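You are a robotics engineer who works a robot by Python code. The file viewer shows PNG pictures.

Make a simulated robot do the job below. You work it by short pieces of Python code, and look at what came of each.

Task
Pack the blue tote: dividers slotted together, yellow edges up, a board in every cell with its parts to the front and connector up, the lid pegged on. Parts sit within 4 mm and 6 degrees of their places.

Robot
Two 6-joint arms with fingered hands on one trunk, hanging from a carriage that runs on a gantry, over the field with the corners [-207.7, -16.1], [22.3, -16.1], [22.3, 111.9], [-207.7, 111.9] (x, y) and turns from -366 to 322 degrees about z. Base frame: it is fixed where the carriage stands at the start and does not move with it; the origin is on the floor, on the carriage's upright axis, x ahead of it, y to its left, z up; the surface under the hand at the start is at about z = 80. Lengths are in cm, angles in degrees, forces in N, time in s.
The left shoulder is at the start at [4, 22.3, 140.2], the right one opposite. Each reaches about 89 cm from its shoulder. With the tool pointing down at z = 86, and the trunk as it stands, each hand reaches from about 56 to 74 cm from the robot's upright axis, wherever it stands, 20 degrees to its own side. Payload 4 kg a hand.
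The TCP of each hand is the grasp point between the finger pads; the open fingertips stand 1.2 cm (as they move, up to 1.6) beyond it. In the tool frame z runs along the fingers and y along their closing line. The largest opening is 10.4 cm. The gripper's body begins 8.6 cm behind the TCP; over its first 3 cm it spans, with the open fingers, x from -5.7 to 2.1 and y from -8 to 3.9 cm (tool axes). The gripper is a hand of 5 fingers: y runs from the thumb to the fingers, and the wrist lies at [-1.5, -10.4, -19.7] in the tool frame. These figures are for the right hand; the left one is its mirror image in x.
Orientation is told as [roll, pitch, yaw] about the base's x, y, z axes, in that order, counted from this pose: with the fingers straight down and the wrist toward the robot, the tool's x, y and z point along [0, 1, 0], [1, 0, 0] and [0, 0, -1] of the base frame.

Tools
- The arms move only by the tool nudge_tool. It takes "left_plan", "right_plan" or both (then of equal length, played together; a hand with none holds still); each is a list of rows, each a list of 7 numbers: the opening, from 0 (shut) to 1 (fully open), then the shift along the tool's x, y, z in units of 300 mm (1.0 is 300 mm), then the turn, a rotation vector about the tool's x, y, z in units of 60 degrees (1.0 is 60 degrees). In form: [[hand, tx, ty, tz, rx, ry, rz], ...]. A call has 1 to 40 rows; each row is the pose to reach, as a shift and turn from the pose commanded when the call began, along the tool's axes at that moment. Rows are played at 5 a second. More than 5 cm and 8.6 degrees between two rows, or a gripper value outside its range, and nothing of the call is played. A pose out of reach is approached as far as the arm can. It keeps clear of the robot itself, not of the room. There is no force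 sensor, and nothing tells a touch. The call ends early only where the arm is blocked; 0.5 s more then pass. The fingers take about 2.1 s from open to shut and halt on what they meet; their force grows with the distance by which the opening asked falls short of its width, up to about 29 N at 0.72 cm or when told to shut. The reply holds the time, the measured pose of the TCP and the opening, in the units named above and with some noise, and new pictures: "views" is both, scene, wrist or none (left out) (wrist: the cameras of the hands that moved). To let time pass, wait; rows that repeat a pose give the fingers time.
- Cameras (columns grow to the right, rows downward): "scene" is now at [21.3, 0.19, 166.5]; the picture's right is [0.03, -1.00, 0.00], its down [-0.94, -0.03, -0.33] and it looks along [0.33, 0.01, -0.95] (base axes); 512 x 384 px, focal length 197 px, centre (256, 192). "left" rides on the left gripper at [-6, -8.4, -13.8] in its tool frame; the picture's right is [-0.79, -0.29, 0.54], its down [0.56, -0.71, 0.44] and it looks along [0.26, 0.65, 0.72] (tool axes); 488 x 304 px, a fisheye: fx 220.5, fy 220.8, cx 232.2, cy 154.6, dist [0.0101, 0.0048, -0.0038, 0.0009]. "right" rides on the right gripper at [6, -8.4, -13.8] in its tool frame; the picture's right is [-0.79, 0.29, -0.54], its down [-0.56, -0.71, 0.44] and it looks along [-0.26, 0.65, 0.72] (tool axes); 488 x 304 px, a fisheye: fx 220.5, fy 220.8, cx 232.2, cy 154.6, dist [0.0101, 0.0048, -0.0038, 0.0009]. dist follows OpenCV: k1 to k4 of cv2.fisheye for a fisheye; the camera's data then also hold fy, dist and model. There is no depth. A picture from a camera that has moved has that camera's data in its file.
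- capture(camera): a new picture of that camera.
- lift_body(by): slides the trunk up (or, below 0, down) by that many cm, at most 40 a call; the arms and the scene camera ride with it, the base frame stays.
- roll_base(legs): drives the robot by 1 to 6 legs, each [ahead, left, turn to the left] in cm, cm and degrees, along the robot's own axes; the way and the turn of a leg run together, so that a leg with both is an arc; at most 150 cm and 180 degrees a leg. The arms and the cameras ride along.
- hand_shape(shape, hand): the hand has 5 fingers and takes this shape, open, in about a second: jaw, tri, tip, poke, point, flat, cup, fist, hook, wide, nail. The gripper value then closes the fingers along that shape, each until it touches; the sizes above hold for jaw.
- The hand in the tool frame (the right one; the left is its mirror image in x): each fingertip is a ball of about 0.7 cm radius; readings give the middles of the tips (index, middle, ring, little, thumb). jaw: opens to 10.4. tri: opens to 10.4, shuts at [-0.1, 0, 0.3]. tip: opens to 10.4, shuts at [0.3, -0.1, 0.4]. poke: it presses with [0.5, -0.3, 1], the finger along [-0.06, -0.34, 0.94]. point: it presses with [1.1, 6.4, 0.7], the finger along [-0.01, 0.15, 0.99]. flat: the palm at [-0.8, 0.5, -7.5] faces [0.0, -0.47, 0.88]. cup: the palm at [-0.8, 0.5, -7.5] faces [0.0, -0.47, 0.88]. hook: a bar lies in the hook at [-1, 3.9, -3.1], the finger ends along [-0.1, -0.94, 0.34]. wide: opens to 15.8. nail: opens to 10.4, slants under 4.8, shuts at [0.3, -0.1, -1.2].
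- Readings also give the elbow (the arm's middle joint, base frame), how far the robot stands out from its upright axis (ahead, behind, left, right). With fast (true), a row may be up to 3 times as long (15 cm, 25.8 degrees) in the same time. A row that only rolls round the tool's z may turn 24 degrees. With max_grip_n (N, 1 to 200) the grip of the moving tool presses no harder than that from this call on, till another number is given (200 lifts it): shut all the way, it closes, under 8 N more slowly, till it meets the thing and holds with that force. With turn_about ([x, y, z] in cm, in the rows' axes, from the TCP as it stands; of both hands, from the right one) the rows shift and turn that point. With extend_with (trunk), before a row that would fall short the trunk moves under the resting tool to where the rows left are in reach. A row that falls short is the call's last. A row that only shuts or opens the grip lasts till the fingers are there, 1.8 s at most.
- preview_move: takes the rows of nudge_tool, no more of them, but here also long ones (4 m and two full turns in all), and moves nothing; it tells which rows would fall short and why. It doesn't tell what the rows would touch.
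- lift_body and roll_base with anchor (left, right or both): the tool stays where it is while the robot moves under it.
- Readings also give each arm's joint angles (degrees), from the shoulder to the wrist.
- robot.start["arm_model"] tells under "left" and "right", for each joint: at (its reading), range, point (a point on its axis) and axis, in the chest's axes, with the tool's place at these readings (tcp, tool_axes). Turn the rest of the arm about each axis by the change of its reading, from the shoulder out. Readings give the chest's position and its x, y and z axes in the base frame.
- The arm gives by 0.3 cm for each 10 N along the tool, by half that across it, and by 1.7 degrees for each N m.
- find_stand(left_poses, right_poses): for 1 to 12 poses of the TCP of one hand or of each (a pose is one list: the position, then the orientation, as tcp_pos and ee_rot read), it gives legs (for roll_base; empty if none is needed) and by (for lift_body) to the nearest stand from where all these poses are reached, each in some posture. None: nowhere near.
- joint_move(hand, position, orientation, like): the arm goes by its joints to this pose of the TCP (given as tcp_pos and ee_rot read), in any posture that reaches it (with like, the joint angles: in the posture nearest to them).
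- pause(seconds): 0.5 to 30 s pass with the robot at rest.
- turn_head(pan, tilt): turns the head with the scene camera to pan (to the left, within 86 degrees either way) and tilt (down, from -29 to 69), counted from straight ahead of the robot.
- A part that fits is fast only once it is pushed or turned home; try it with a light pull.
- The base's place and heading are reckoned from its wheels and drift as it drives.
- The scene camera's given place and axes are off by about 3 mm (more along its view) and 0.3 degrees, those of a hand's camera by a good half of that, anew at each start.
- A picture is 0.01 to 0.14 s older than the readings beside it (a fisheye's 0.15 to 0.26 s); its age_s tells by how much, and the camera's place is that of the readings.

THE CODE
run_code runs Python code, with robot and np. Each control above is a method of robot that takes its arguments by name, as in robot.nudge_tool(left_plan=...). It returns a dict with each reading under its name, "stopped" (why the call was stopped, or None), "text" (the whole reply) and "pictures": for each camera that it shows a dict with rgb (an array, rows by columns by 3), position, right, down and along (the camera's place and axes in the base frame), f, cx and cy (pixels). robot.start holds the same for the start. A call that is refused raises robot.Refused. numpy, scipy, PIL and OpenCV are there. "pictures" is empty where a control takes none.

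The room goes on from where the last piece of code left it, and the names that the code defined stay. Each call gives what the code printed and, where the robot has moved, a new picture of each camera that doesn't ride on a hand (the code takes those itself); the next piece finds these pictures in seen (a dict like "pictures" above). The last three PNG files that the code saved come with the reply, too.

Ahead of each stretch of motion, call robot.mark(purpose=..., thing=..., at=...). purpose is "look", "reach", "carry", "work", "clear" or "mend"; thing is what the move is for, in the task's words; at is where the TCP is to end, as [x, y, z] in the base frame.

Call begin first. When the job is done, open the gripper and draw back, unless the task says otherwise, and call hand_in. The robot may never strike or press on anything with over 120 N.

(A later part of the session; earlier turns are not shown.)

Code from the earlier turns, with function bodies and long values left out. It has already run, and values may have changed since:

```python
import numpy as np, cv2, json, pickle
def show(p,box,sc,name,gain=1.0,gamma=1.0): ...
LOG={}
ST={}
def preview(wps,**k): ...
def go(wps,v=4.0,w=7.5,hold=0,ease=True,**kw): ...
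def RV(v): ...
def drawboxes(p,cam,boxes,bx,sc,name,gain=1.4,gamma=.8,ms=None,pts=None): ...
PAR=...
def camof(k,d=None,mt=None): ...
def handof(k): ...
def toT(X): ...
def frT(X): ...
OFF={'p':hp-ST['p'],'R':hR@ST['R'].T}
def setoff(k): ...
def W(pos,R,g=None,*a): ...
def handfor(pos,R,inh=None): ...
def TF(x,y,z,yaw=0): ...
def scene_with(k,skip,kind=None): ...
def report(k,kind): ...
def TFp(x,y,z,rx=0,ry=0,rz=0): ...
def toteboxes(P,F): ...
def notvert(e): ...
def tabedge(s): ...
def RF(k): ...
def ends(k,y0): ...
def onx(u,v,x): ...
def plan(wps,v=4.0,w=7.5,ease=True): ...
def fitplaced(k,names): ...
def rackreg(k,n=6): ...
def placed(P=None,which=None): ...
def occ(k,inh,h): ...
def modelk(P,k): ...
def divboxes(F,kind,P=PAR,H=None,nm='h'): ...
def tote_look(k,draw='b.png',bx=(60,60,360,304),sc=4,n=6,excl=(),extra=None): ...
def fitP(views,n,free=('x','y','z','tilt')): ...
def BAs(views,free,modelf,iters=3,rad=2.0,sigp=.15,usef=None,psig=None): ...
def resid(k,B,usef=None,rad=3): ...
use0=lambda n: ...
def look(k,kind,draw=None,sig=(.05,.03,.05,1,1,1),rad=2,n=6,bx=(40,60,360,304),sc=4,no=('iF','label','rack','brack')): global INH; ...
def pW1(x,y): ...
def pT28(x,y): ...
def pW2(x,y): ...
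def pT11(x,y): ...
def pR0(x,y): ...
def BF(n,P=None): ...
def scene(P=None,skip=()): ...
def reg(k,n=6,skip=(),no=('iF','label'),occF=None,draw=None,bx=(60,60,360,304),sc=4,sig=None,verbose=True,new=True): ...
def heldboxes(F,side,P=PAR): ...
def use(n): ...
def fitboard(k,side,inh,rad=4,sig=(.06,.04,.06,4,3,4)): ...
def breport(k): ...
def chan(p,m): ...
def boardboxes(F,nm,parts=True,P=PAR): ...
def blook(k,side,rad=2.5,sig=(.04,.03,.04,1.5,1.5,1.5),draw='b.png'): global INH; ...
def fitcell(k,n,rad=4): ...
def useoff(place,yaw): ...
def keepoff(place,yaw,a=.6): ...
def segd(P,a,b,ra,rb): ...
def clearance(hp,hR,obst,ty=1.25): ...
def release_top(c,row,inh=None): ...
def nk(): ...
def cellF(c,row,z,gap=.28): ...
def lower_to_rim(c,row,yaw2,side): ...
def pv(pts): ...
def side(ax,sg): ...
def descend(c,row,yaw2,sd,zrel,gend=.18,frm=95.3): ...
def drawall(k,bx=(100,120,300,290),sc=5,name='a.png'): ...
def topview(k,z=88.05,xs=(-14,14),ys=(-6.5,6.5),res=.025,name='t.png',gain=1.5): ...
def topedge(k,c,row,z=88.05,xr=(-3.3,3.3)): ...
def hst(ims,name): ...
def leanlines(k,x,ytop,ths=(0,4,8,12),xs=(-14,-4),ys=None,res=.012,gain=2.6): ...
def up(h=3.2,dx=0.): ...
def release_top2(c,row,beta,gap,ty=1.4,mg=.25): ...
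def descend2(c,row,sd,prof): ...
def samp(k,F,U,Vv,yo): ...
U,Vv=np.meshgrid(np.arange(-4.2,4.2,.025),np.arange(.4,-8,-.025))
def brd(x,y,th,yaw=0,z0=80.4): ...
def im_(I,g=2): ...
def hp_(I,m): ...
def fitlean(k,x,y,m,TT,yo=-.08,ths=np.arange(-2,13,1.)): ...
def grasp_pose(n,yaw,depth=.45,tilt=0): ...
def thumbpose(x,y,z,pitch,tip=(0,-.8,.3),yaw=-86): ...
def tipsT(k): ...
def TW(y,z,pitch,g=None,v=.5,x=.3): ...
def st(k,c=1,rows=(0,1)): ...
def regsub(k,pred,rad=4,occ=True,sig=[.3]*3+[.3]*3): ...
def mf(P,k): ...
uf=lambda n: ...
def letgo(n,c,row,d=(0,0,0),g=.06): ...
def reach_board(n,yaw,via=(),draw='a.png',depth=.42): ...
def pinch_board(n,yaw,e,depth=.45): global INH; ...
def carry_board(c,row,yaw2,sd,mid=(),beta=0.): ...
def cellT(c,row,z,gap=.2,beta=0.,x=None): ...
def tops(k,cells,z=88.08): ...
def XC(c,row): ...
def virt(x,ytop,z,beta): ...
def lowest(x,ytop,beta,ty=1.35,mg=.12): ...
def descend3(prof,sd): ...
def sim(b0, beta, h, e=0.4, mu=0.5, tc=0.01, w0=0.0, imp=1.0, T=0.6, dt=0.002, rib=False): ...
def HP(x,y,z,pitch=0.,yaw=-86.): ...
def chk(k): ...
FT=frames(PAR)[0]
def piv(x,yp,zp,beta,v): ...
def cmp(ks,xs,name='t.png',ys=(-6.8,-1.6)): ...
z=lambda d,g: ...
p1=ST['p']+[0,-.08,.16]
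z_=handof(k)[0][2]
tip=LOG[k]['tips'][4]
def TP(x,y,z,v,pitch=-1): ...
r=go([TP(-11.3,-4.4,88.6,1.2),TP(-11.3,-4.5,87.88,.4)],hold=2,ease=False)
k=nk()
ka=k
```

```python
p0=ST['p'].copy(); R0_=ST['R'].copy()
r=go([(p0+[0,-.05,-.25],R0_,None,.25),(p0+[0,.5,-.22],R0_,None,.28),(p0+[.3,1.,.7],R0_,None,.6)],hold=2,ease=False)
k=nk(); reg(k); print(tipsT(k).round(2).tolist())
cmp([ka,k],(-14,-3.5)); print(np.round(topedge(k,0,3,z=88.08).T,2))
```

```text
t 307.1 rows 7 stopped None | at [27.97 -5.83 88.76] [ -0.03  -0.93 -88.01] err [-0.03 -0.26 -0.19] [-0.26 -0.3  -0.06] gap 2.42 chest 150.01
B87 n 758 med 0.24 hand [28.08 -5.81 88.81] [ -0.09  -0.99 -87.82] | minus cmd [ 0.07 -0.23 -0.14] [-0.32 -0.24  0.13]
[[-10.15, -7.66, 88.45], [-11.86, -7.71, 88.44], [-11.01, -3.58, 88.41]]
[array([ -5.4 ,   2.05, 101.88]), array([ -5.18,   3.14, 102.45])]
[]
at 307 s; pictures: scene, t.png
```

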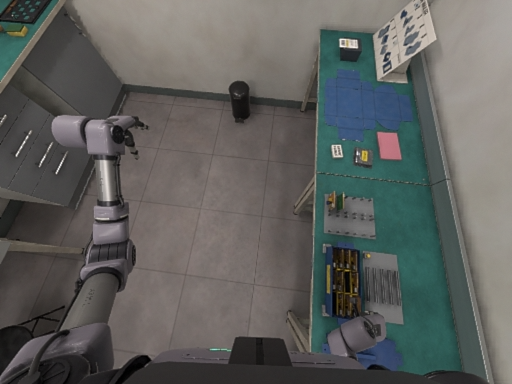

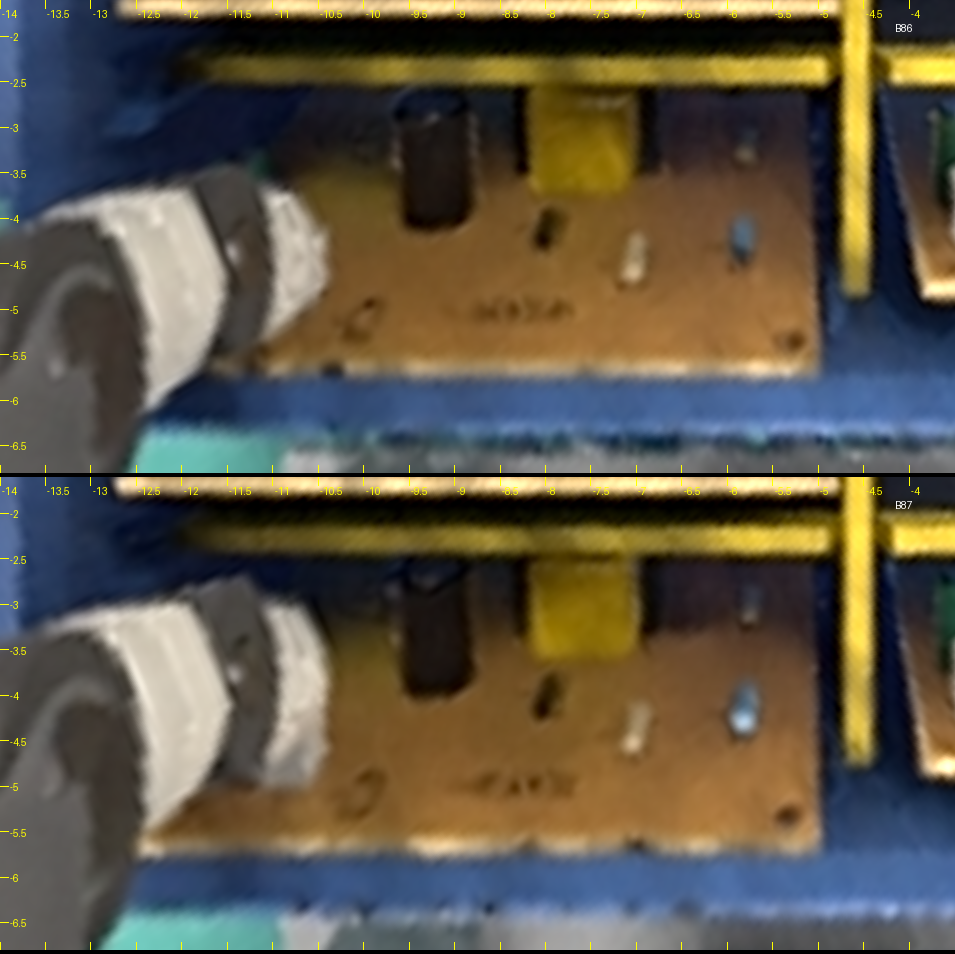

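```python
OFF['p']=np.array([.13,-.25,-.08]); tip=np.array([-.02,-2.2,.28])
robot.mark(purpose='mend',thing='board',at=list(map(float,thumbpose(-9,-4.5,86.5,6,tip,yaw=-88)[0])))
wps=[TP(-9.2,-3.9,88.3,1.1,2),TP(-9.05,-4.15,87.3,.7,6),TP(-9.05,-4.38,86.55,.5,6)]
preview(wps,ease=False)
r=go(wps,hold=2,ease=False)
def betafit(k,ref='B87',ytop=-5.58,bref=9.7,xc=-8.9):
    m=(U>1.5)&(U<3.7)&(Vv<-1.2)&(Vv>-5.)
    def F(b): return frT([xc,ytop,80.45+7.65*np.cos(np.radians(b))]),FT[1]@RV([b,0,0])
    a=hp_(samp(ref,F(bref),U,Vv,.15),m); a=(a-a.mean())/a.std(); bs=np.arange(0,13,.25); sc=[]
    for b in bs:
        best=-1
        for dx in(-.06,0,.06):
            G=F(b); c=hp_(samp(k,(G[0]+[dx,0,0],G[1]),U,Vv,.15),m); best=max(best,np.mean(a*(c-c.mean()))/c.std())
        sc.append(best)
    return bs[int(np.argmax(sc))],round(max(sc),2)
k=nk(); reg(k); print(LOG[k]['tips'][4],tipsT(k).round(2).tolist(),betafit(k)); print([(q,betafit(q)) for q in('B75','B79','B82','B84','B85','B86')]); cmp(['B87',k],(-14,-3.5))
```

```text
5 rows: every row is in reach
right fingertips at the last pose, as now bent (base frame): [[30.7, -8.7, 85.9], [29.0, -8.7, 85.8], [27.3, -6.7, 92.1], [25.7, -6.5, 92.7], [29.9, -4.6, 86.4]]
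t 308.6 rows 7 stopped None | at [29.85 -6.79 86.6 ] [  0.31   6.22 -88.06] err [-0.07 -0.3  -0.08] [-0.09 -0.33  0.05] gap 2.43 chest 150.02
B88 n 757 med 0.26 hand [30.   -6.73 86.64] [  0.19   6.19 -87.92] | minus cmd [ 0.07 -0.24 -0.04] [-0.13 -0.21  0.21]
[ 0.   -2.09  0.36] [[-8.24, -8.53, 86.03], [-9.95, -8.57, 86.02], [-9.09, -4.47, 86.5]] (np.float64(9.75), np.float64(0.43))
[('B75', (np.float64(1.5), np.float64(0.59))), ('B79', (np.float64(4.25), np.float64(0.74))), ('B82', (np.float64(7.25), np.float64(0.54))), ('B84', (np.float64(10.0), np.float64(0.72))), ('B85', (np.float64(10.25), np.float64(0.64))), ('B86', (np.float64(9.75), np.float64(0.71)))]
[array([ -5.18,   3.14, 102.45]), array([ -3.25,   0.44, 101.28])]
at 309 s; pictures: scene, t.png
```

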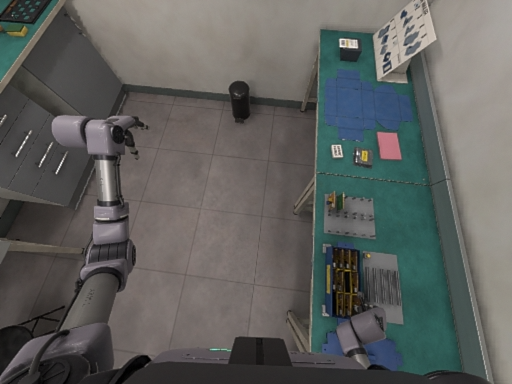

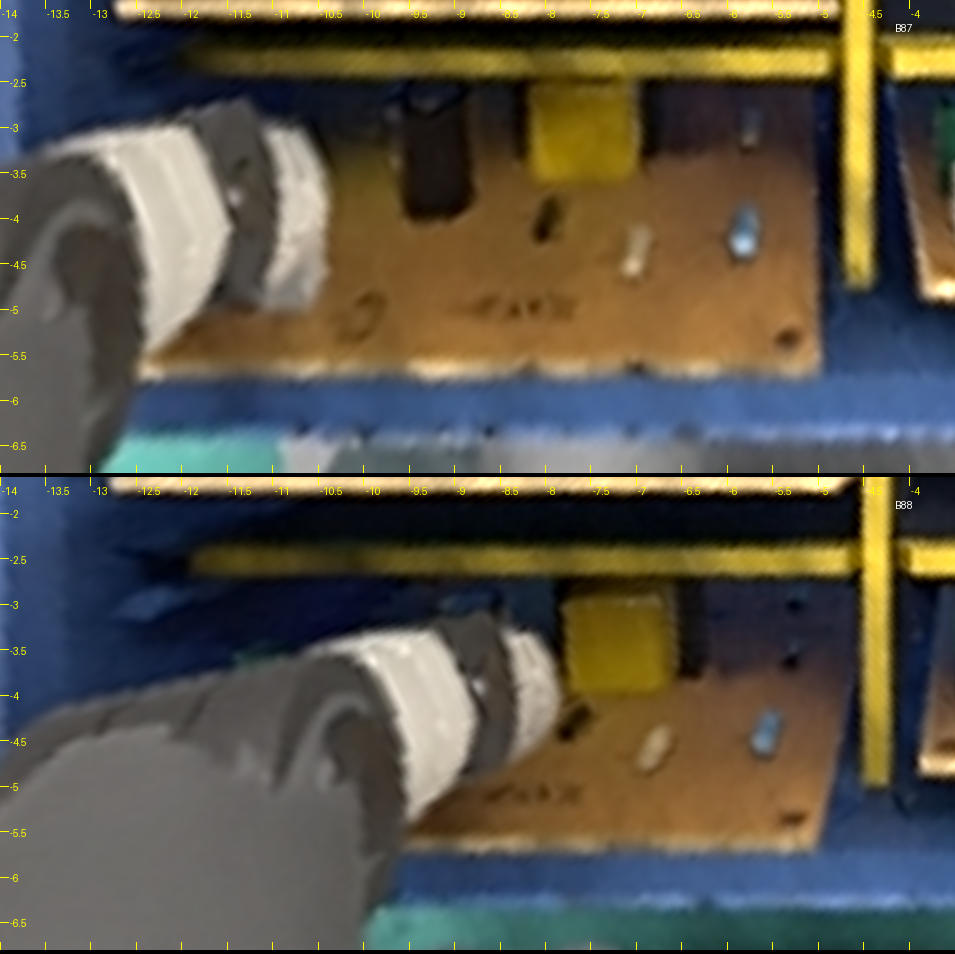

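```python
import inspect
show(LOG['B88'],(60,60,400,304),4,'a.png',gain=1.8)
print(tipsT('B88'))
print(PAR)
```

```text
[[-8.24 -8.53 86.03]
 [-9.95 -8.57 86.02]
 [-9.09 -4.47 86.5 ]]
{'tx': 39.0101648971104, 'ty': -0.1459233929729843, 'tyaw': -0.03027670712504316, 'Lx': 13.531336745029662, 'Ly': 5.984087413957104, 'zr': 88.68084176951311, 'tabx': 2.1756388829088094, 'taby': 3.5136298303380467, 'tabh': 0.6, 'rx': 39.007423301116745, 'ry': -19.121318440813635, 'ryaw': 0.08087069291767891, 'rhx': 14.009277384682644, 'rhy': 7.799627822531928, 'rz': 80.57263206684273, 'dt': 0.1752289314330394, 'dband': 0.11621256511389504, 'dz': 86.64865365087817, 'LL': 12.911854753232717, 'SL': 5.593696145272683, 'L1x': 0.024162845844887173, 'L1y': 3.1883168580597756, 'L2x': 0.019297728448165005, 'L2y': -3.178796966438173, 'L3x': 0.002023749822818844, 'L3y': -6.357388926333326, 'S1x': 0, 'S1y': 6.416227146268976, 'S2x': 0.0013812982727188666, 'S2y': -0.021007807895703525, 'slot': 4.473977840341878, 'slw': 0.2830540780493592, 'bx': 68.90038310438722, 'by': -5.598055856690222, 'byaw': -0.0395195791714717, 'bhx': 10.083363483339715, 'bhy': 12.217357456168465, 'H': 6.04, 'z0': 80.45, 'rimw': 0.16323686253255665, 'labx': 0.0, 'labh': 5.502325712419484, 'labz': 84.75764604762415, 'labv': 1.888597328244883, 'hole': 14.60036163390746, 'holer': 0.23260225313162455, 'pz': 86.49270526270115, 'Pmidx': -0.044040482883992475, 'Pmidy': 0.04474378410999554, 'Pbackx': -0.07100893540296503, 'Pbacky': -2.8858397661276816, 'Pfrontx': -0.10084245379262474, 'Pfronty': 2.957079845757319, 'Pfarx': 4.426173586782512, 'Pfary': 0, 'Pnearx': -4.49389198618705, 'Pneary': 0, 'bL': 3.87, 'bH': 7.65, 'bT': 0.08, 'btop': 88.25}
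at 309 s; pictures: a.png
```

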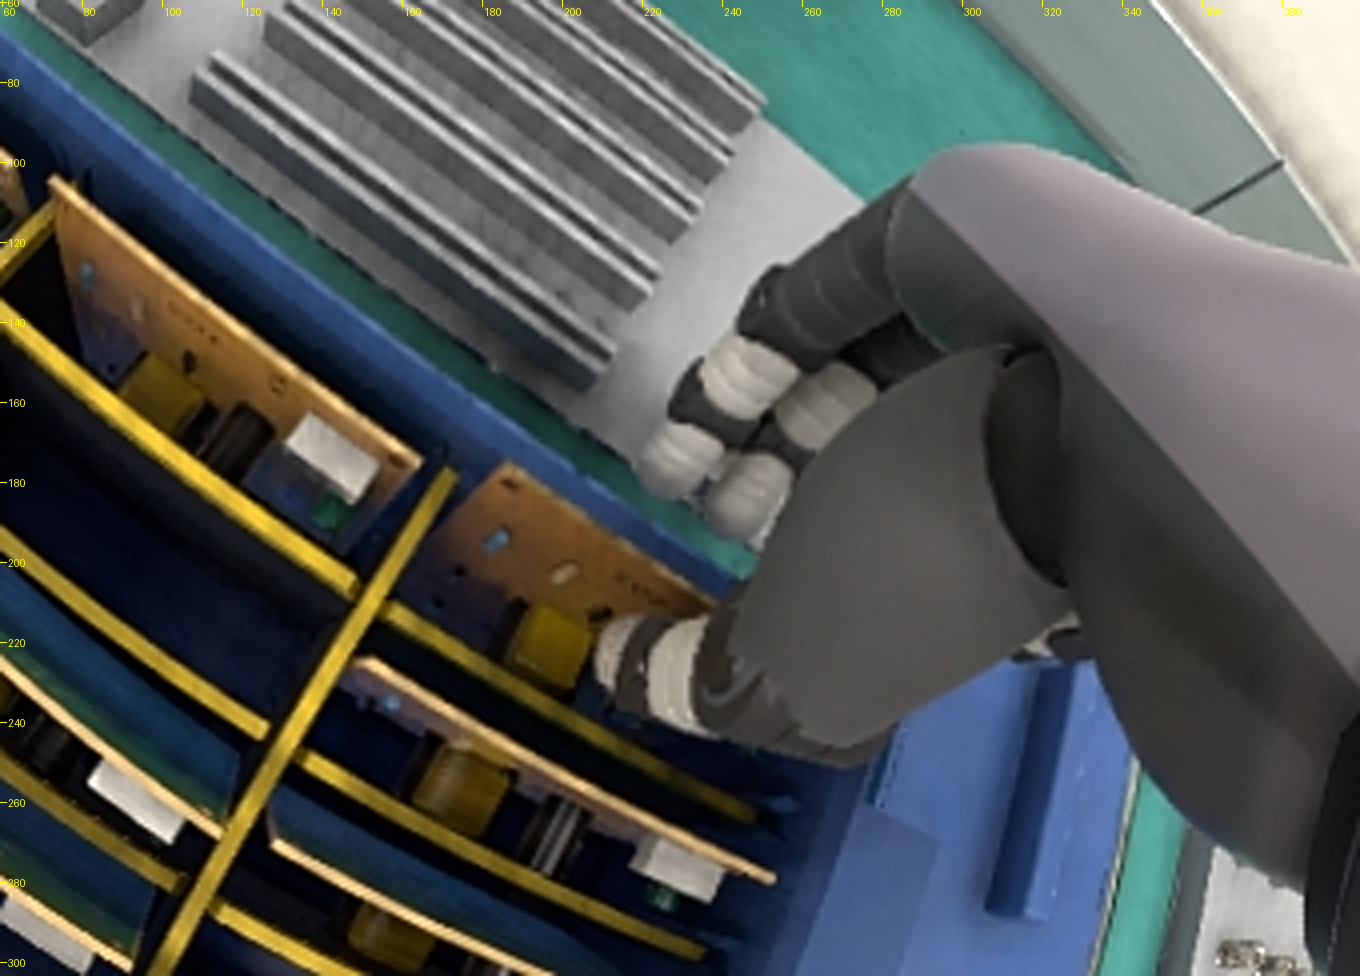

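```python
robot.mark(purpose='mend',thing='board',at=list(map(float,ST['p']+[0,-.2,0])))
r=go([(ST['p']+[0,-.07,0],ST['R'],None)],hold=2)
k=nk(); reg(k,verbose=False); print(k,betafit(k),tipsT(k))
```

```text
t 309.3 rows 3 stopped None | at [29.79 -6.86 86.47] [  0.31   6.24 -88.14] err [-0.13 -0.3  -0.21] [-0.08 -0.33 -0.02] gap 2.75 chest 150.01
B89 (np.float64(9.5), np.float64(0.5)) [[-8.21 -8.6  86.02]
 [-9.92 -8.64 86.01]
 [-9.   -4.54 86.69]]
at 309 s; pictures: scene
```

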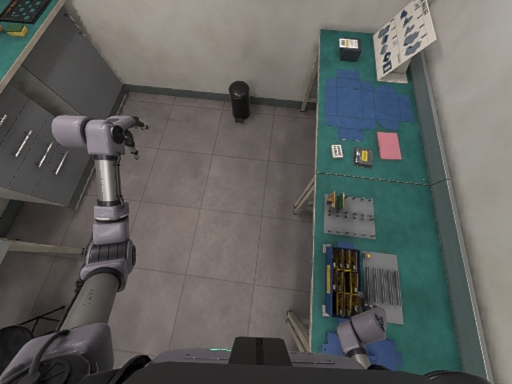

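```python
r=go([(ST['p']+[0,-.08,0],ST['R'],None)],hold=2)
k=nk(); reg(k,verbose=False); print(k,betafit(k),tipsT(k))
```

```text
t 310.0 rows 3 stopped None | at [29.93 -6.9  86.52] [  0.42   6.2  -88.18] err [ 0.01 -0.26 -0.16] [-0.11 -0.44 -0.08] gap 2.49 chest 150.01
B90 (np.float64(10.25), np.float64(0.47)) [[-8.21 -8.65 85.95]
 [-9.92 -8.69 85.94]
 [-8.95 -4.58 86.44]]
at 310 s; pictures: scene
```

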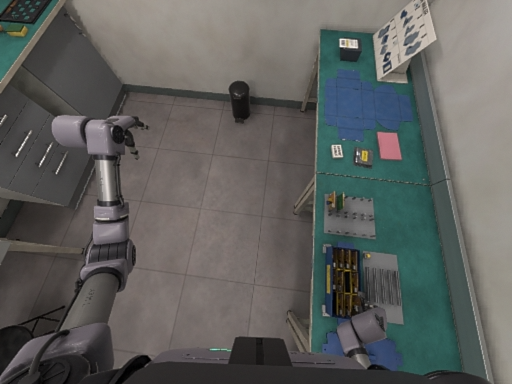

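```python
r=go([(ST['p']+[0,-.08,0],ST['R'],None)],hold=2)
k=nk(); reg(k,verbose=False); print(k,betafit(k),tipsT(k))
hst([show(LOG[q],(150,150,280,270),5,None,gain=2.2) for q in ('B88',k)],'a.png')
```

```text
t 310.8 rows 3 stopped None | at [29.95 -7.05 86.52] [  0.41   6.09 -88.17] err [ 0.03 -0.33 -0.15] [-0.22 -0.43 -0.07] gap 2.64 chest 150.01
B91 (np.float64(7.25), np.float64(0.46)) [[-8.18 -8.73 85.96]
 [-9.89 -8.78 85.95]
 [-9.06 -4.67 86.52]]
at 311 s; pictures: scene, a.png
```

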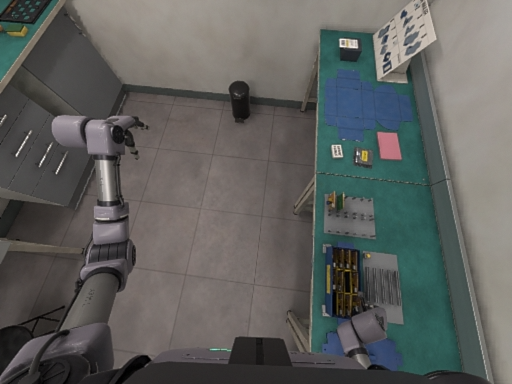

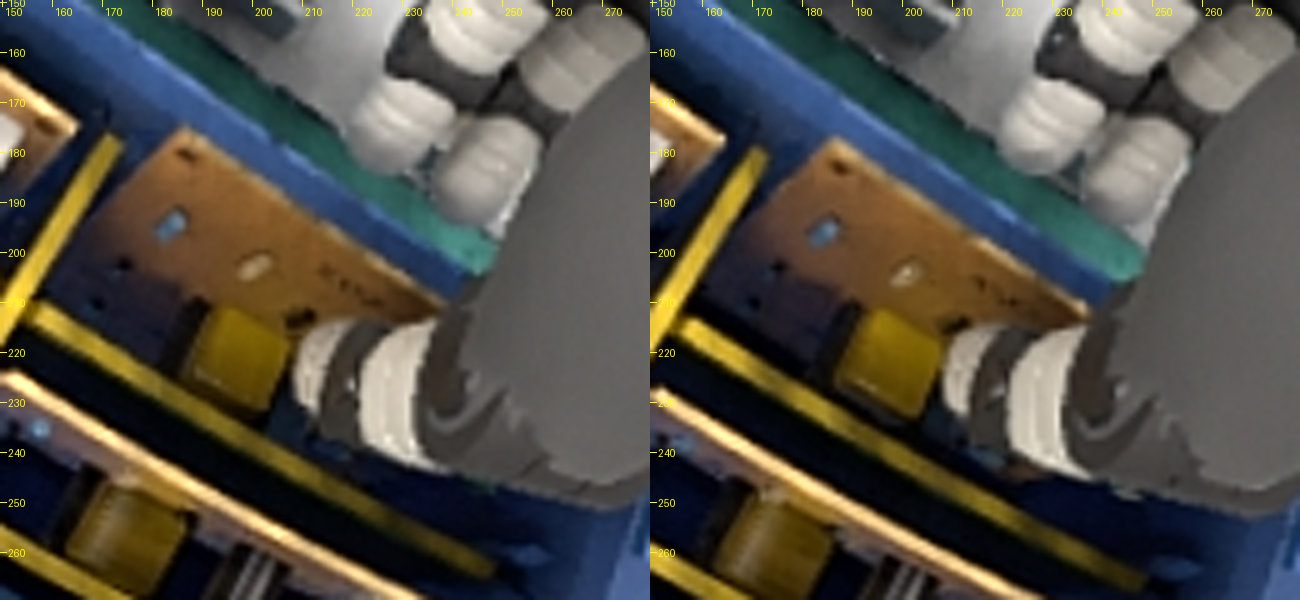

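```python
for i in range(2):
    k=nk(); reg(k,verbose=False,n=8); print(k,betafit(k),tipsT(k)[2])
print(ST['p'],toT(ST['p']+OFF['p']))
```

```text
B92 (np.float64(6.75), np.float64(0.48)) [-9.06 -4.67 86.52]
B93 (np.float64(6.75), np.float64(0.49)) [-9.06 -4.67 86.52]
[29.92 -6.72 86.68] [-8.96 -6.8  86.56]
at 311 s; pictures: none, as the robot has not moved
```

```python
p0=ST['p'].copy(); R_=ST['R'].copy()
robot.mark(purpose='clear',thing='board',at=list(map(float,p0+[0,1.4,4.2])))
wps=[(p0+[0,.55,.3],R_,None,.45),(p0+[0,1.05,.9],R_,None,.6),(p0+[0,1.35,2.0],R_,None,.9),(p0+[0,1.4,4.3],R_,None,1.6)]
r=go(wps,hold=2)
k=nk(); reg(k,verbose=False); print(k,tipsT(k)); tops(k,[(0,3),(1,3),(0,2),(1,1),(0,1)])
cmp([k],(-13.5,4.6),ys=(-6.8,3))
show(LOG[k],(60,60,400,304),4,'a.png',gain=1.8)
```

```text
t 312.7 rows 9 stopped None | at [30.06 -5.34 90.7 ] [  0.37   6.26 -88.09] err [ 0.14 -0.03 -0.28] [-0.05 -0.39  0.01] gap 2.63 chest 150.01
B94 [[-8.13 -7.24 90.28]
 [-9.84 -7.28 90.27]
 [-9.   -3.17 90.84]]
[(0, 3, 8, -4.09, 'lean 9.7'), (1, 3, 14, -4.73, 'lean -0.1'), (0, 2, 15, -1.64, 'lean 2.3'), (1, 1, 16, 1.48, 'lean 5.4'), (0, 1, 14, 1.4, 'lean 4.2')] camera [ -3.1   1.7 105.5]
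[array([ -3.14,   1.73, 105.51])]
at 313 s; pictures: scene, t.png, a.png
```

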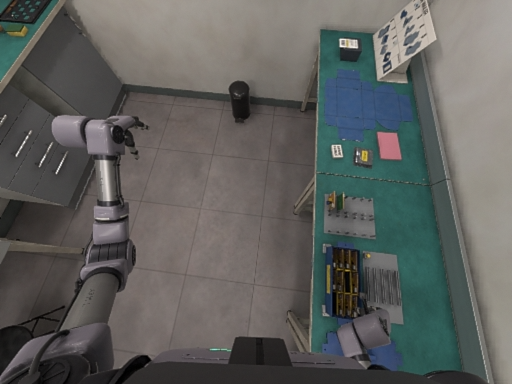

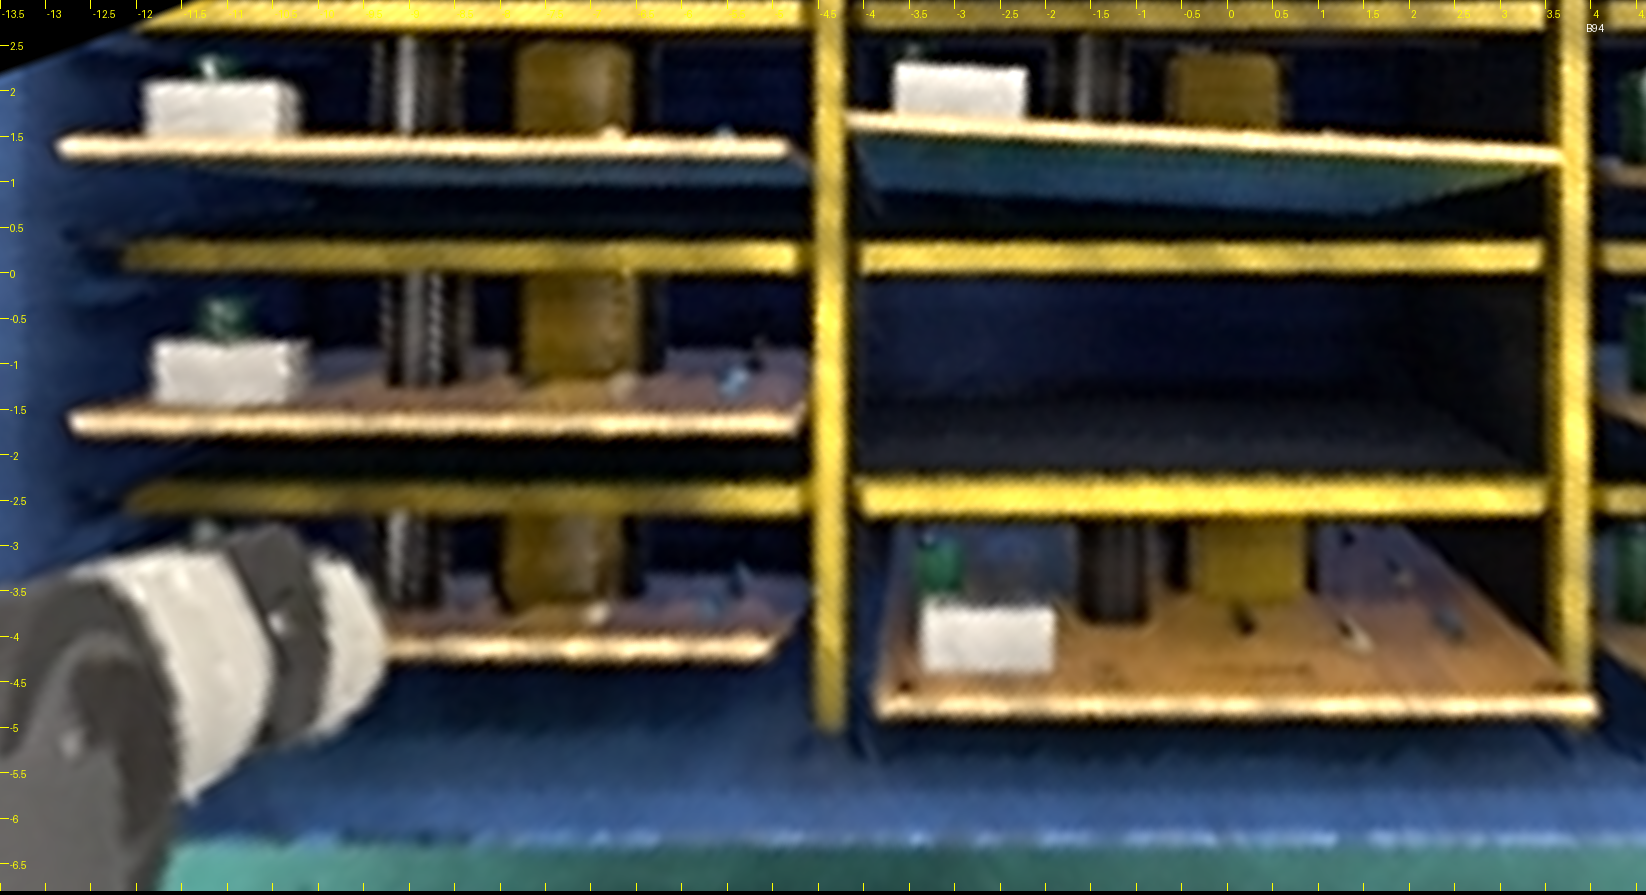

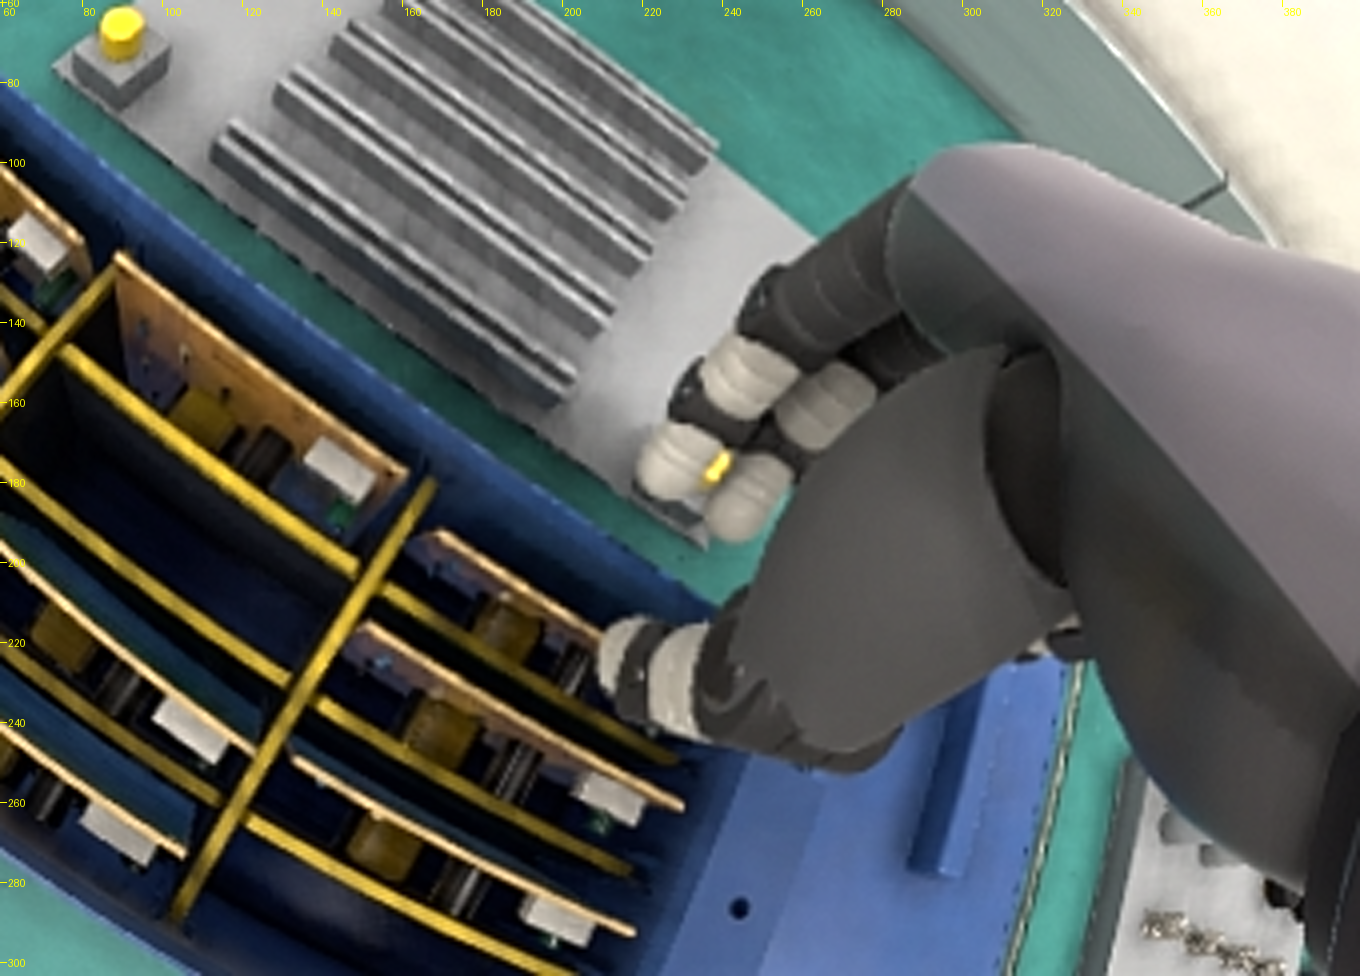

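```python
print(OFF['p'])
OFF['p']=np.array([.1,-.2,-.1])
robot.mark(purpose='mend',thing='board',at=list(map(float,frT([-8.9,-5.75,88.35]))))
wps=[W(*HP(-8.9,-5.15,89.4,0,-88),None,1.),W(*HP(-8.9,-5.15,88.45,-1,-88),None,.6)]
r=go(wps,w=4,hold=2)
k=nk(); reg(k,verbose=False); print(k,toT(handof(k)[0]),tipsT(k),OFF['p']); tops(k,[(0,3),(1,3),(0,2)])
show(LOG[k],(120,120,320,290),5,'a.png',gain=1.8)
```

```text
[ 0.18 -0.12 -0.1 ]
t 314.0 rows 6 stopped None | at [30.22 -5.45 88.48] [  0.05  -1.06 -88.08] err [ 0.21 -0.36 -0.07] [-0.23 -0.3   0.09] gap 2.64 chest 150.01
B95 [-8.79 -5.26 88.38] [[-8.02 -7.26 88.03]
 [-9.73 -7.31 88.03]
 [-8.9  -3.16 88.08]] [ 0.21 -0.31 -0.17]
[(0, 3, 7, -4.09, 'lean 9.7'), (1, 3, 14, -4.75, 'lean -0.4'), (0, 2, 12, -1.64, 'lean 2.3')] camera [ -3.    3.6 102. ]
at 314 s; pictures: scene, a.png
```

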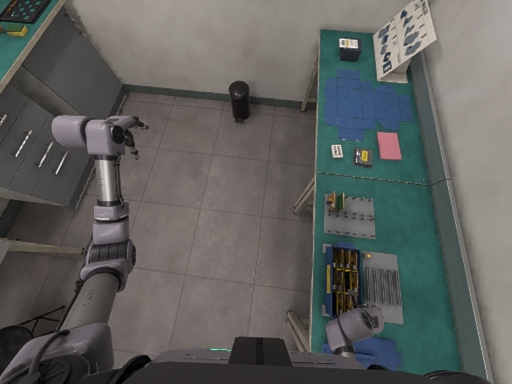

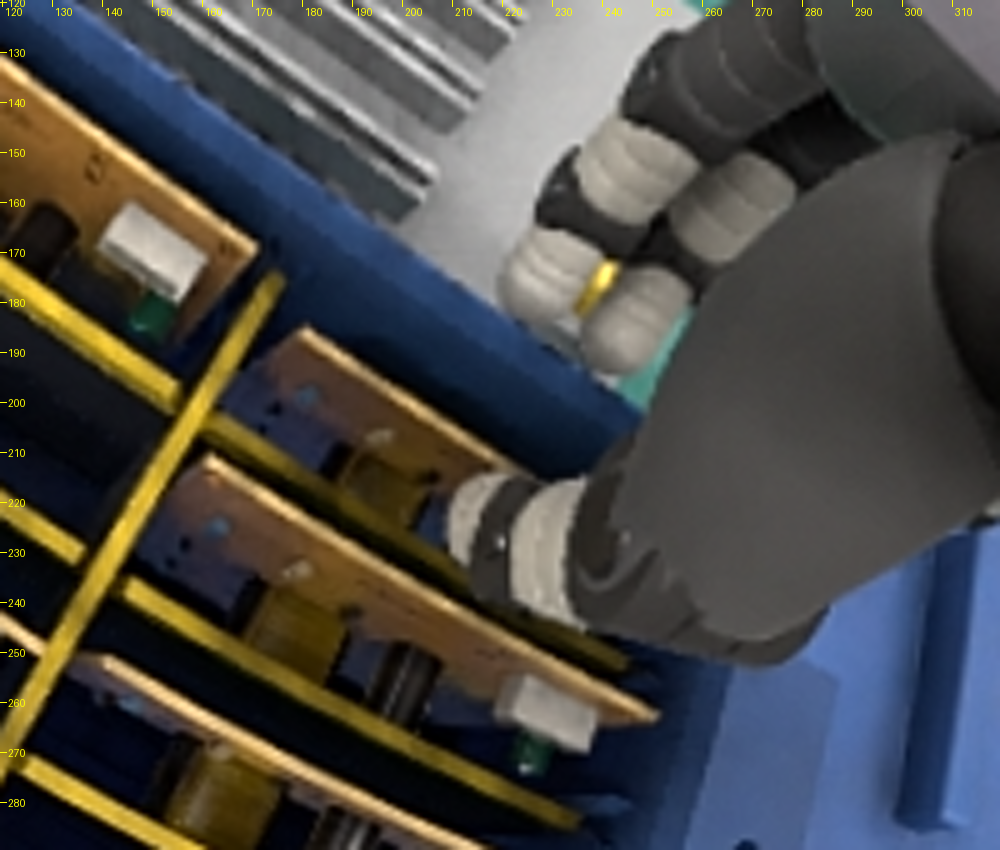

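```python
r=go([(ST['p']+[0,-.48,-.02],ST['R'],None,.5)],hold=0)
r=go([(ST['p'],ST['R'],0.0)],hold=2,max_grip_n=3.5)
k=nk(); reg(k,verbose=False); print(k,toT(handof(k)[0]),tipsT(k),OFF['p'],betafit(k))
show(LOG[k],(120,120,320,290),5,'a.png',gain=1.8)
```

```text
t 314.7 rows 1 stopped None | at [30.05 -6.11 88.19] [  0.07  -1.01 -88.02] err [ 0.04 -0.54 -0.34] [-0.18 -0.31  0.15] gap 2.64 chest 150.01
t 316.6 rows 3 stopped None | at [30.13 -6.11 88.15] [  0.1   -1.05 -88.02] err [ 0.12 -0.54 -0.38] [-0.22 -0.35  0.15] gap 0.32 chest 150.01
B96 [-8.81 -5.86 88.28] [[-8.18 -6.49 87.88]
 [-9.83 -6.48 87.94]
 [-8.81 -4.98 88.08]] [ 0.19 -0.43 -0.25] (np.float64(2.75), np.float64(0.54))
at 317 s; pictures: scene, a.png
```

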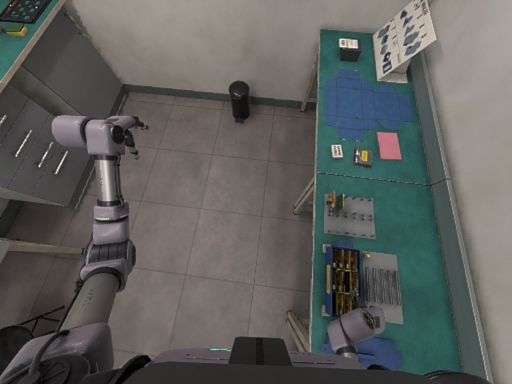

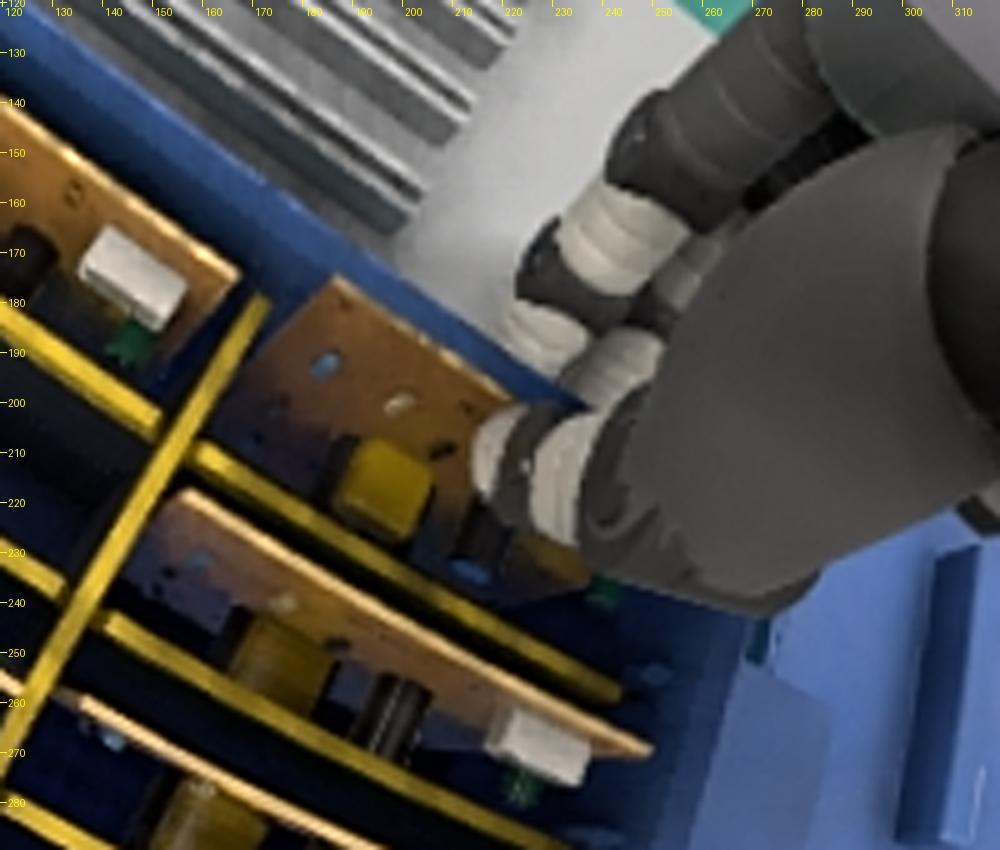

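```python
p0=ST['p'].copy()
r=go([(p0+[0,0,.75],ST['R'],None,.4)],hold=2,ease=False)
k=nk(); reg(k,verbose=False); print(k,toT(handof(k)[0]),tipsT(k),betafit(k))
show(LOG[k],(120,120,320,290),5,'a.png',gain=1.8)
```

```text
t 317.5 rows 4 stopped None | at [30.18 -6.03 89.13] [  0.19  -0.95 -88.05] err [ 0.17 -0.45 -0.15] [-0.12 -0.43  0.12] gap 0.28 chest 150.01
B97 [-8.67 -5.9  89.09] [[-8.04 -6.53 88.69]
 [-9.66 -6.55 88.82]
 [-8.7  -5.13 88.87]] (np.float64(12.75), np.float64(0.49))
at 318 s; pictures: scene, a.png
```

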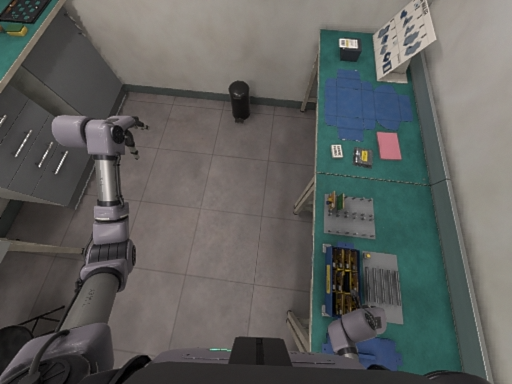

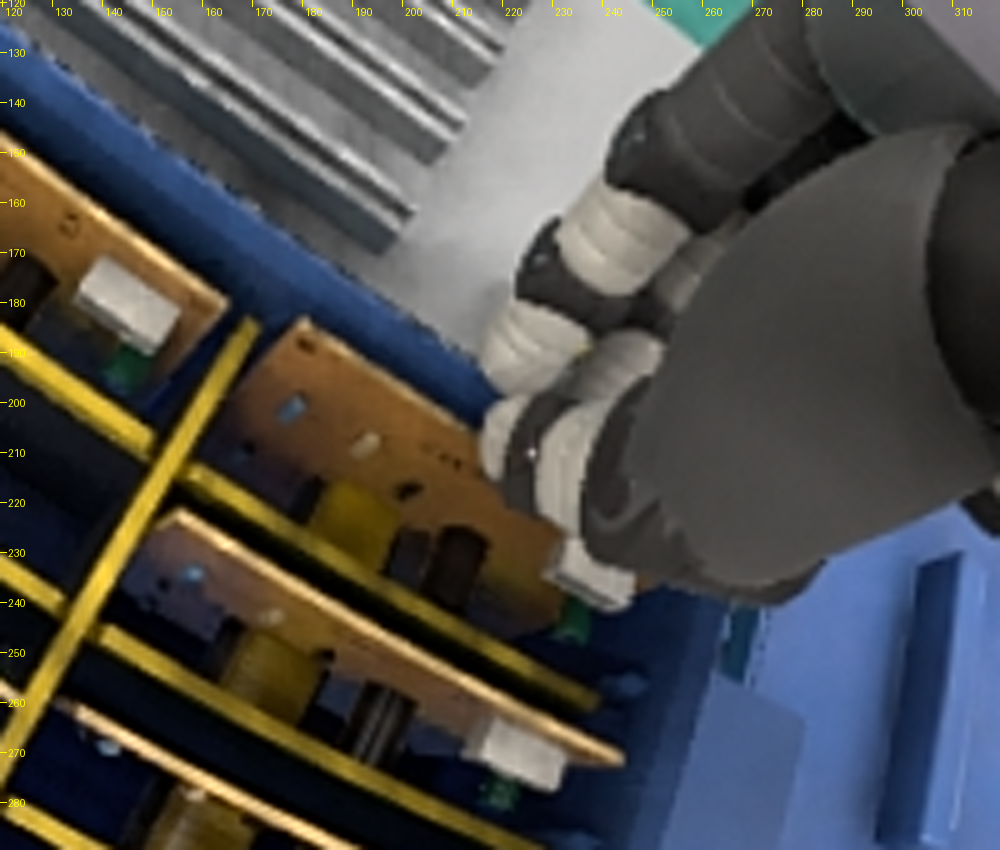

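```python
def drawhyp(k,Fs,name,bx=(140,160,270,260),sc=9):
    B={}
    for i,F in enumerate(Fs): B.update(boardboxes(F,'h%d'%i))
    drawboxes(LOG[k],camof(k),B,bx,sc,name,gain=2.2)
drawhyp('B96',[virt(-8.9,-5.58,88.1,2)],'a.png')
drawhyp('B97',[virt(-8.9,-5.58,87.98,10)],'b.png')
show(LOG['B97'],(140,160,270,260),9,'c.png',gain=2.2)
```

```text
at 318 s; pictures: a.png, b.png, c.png
```

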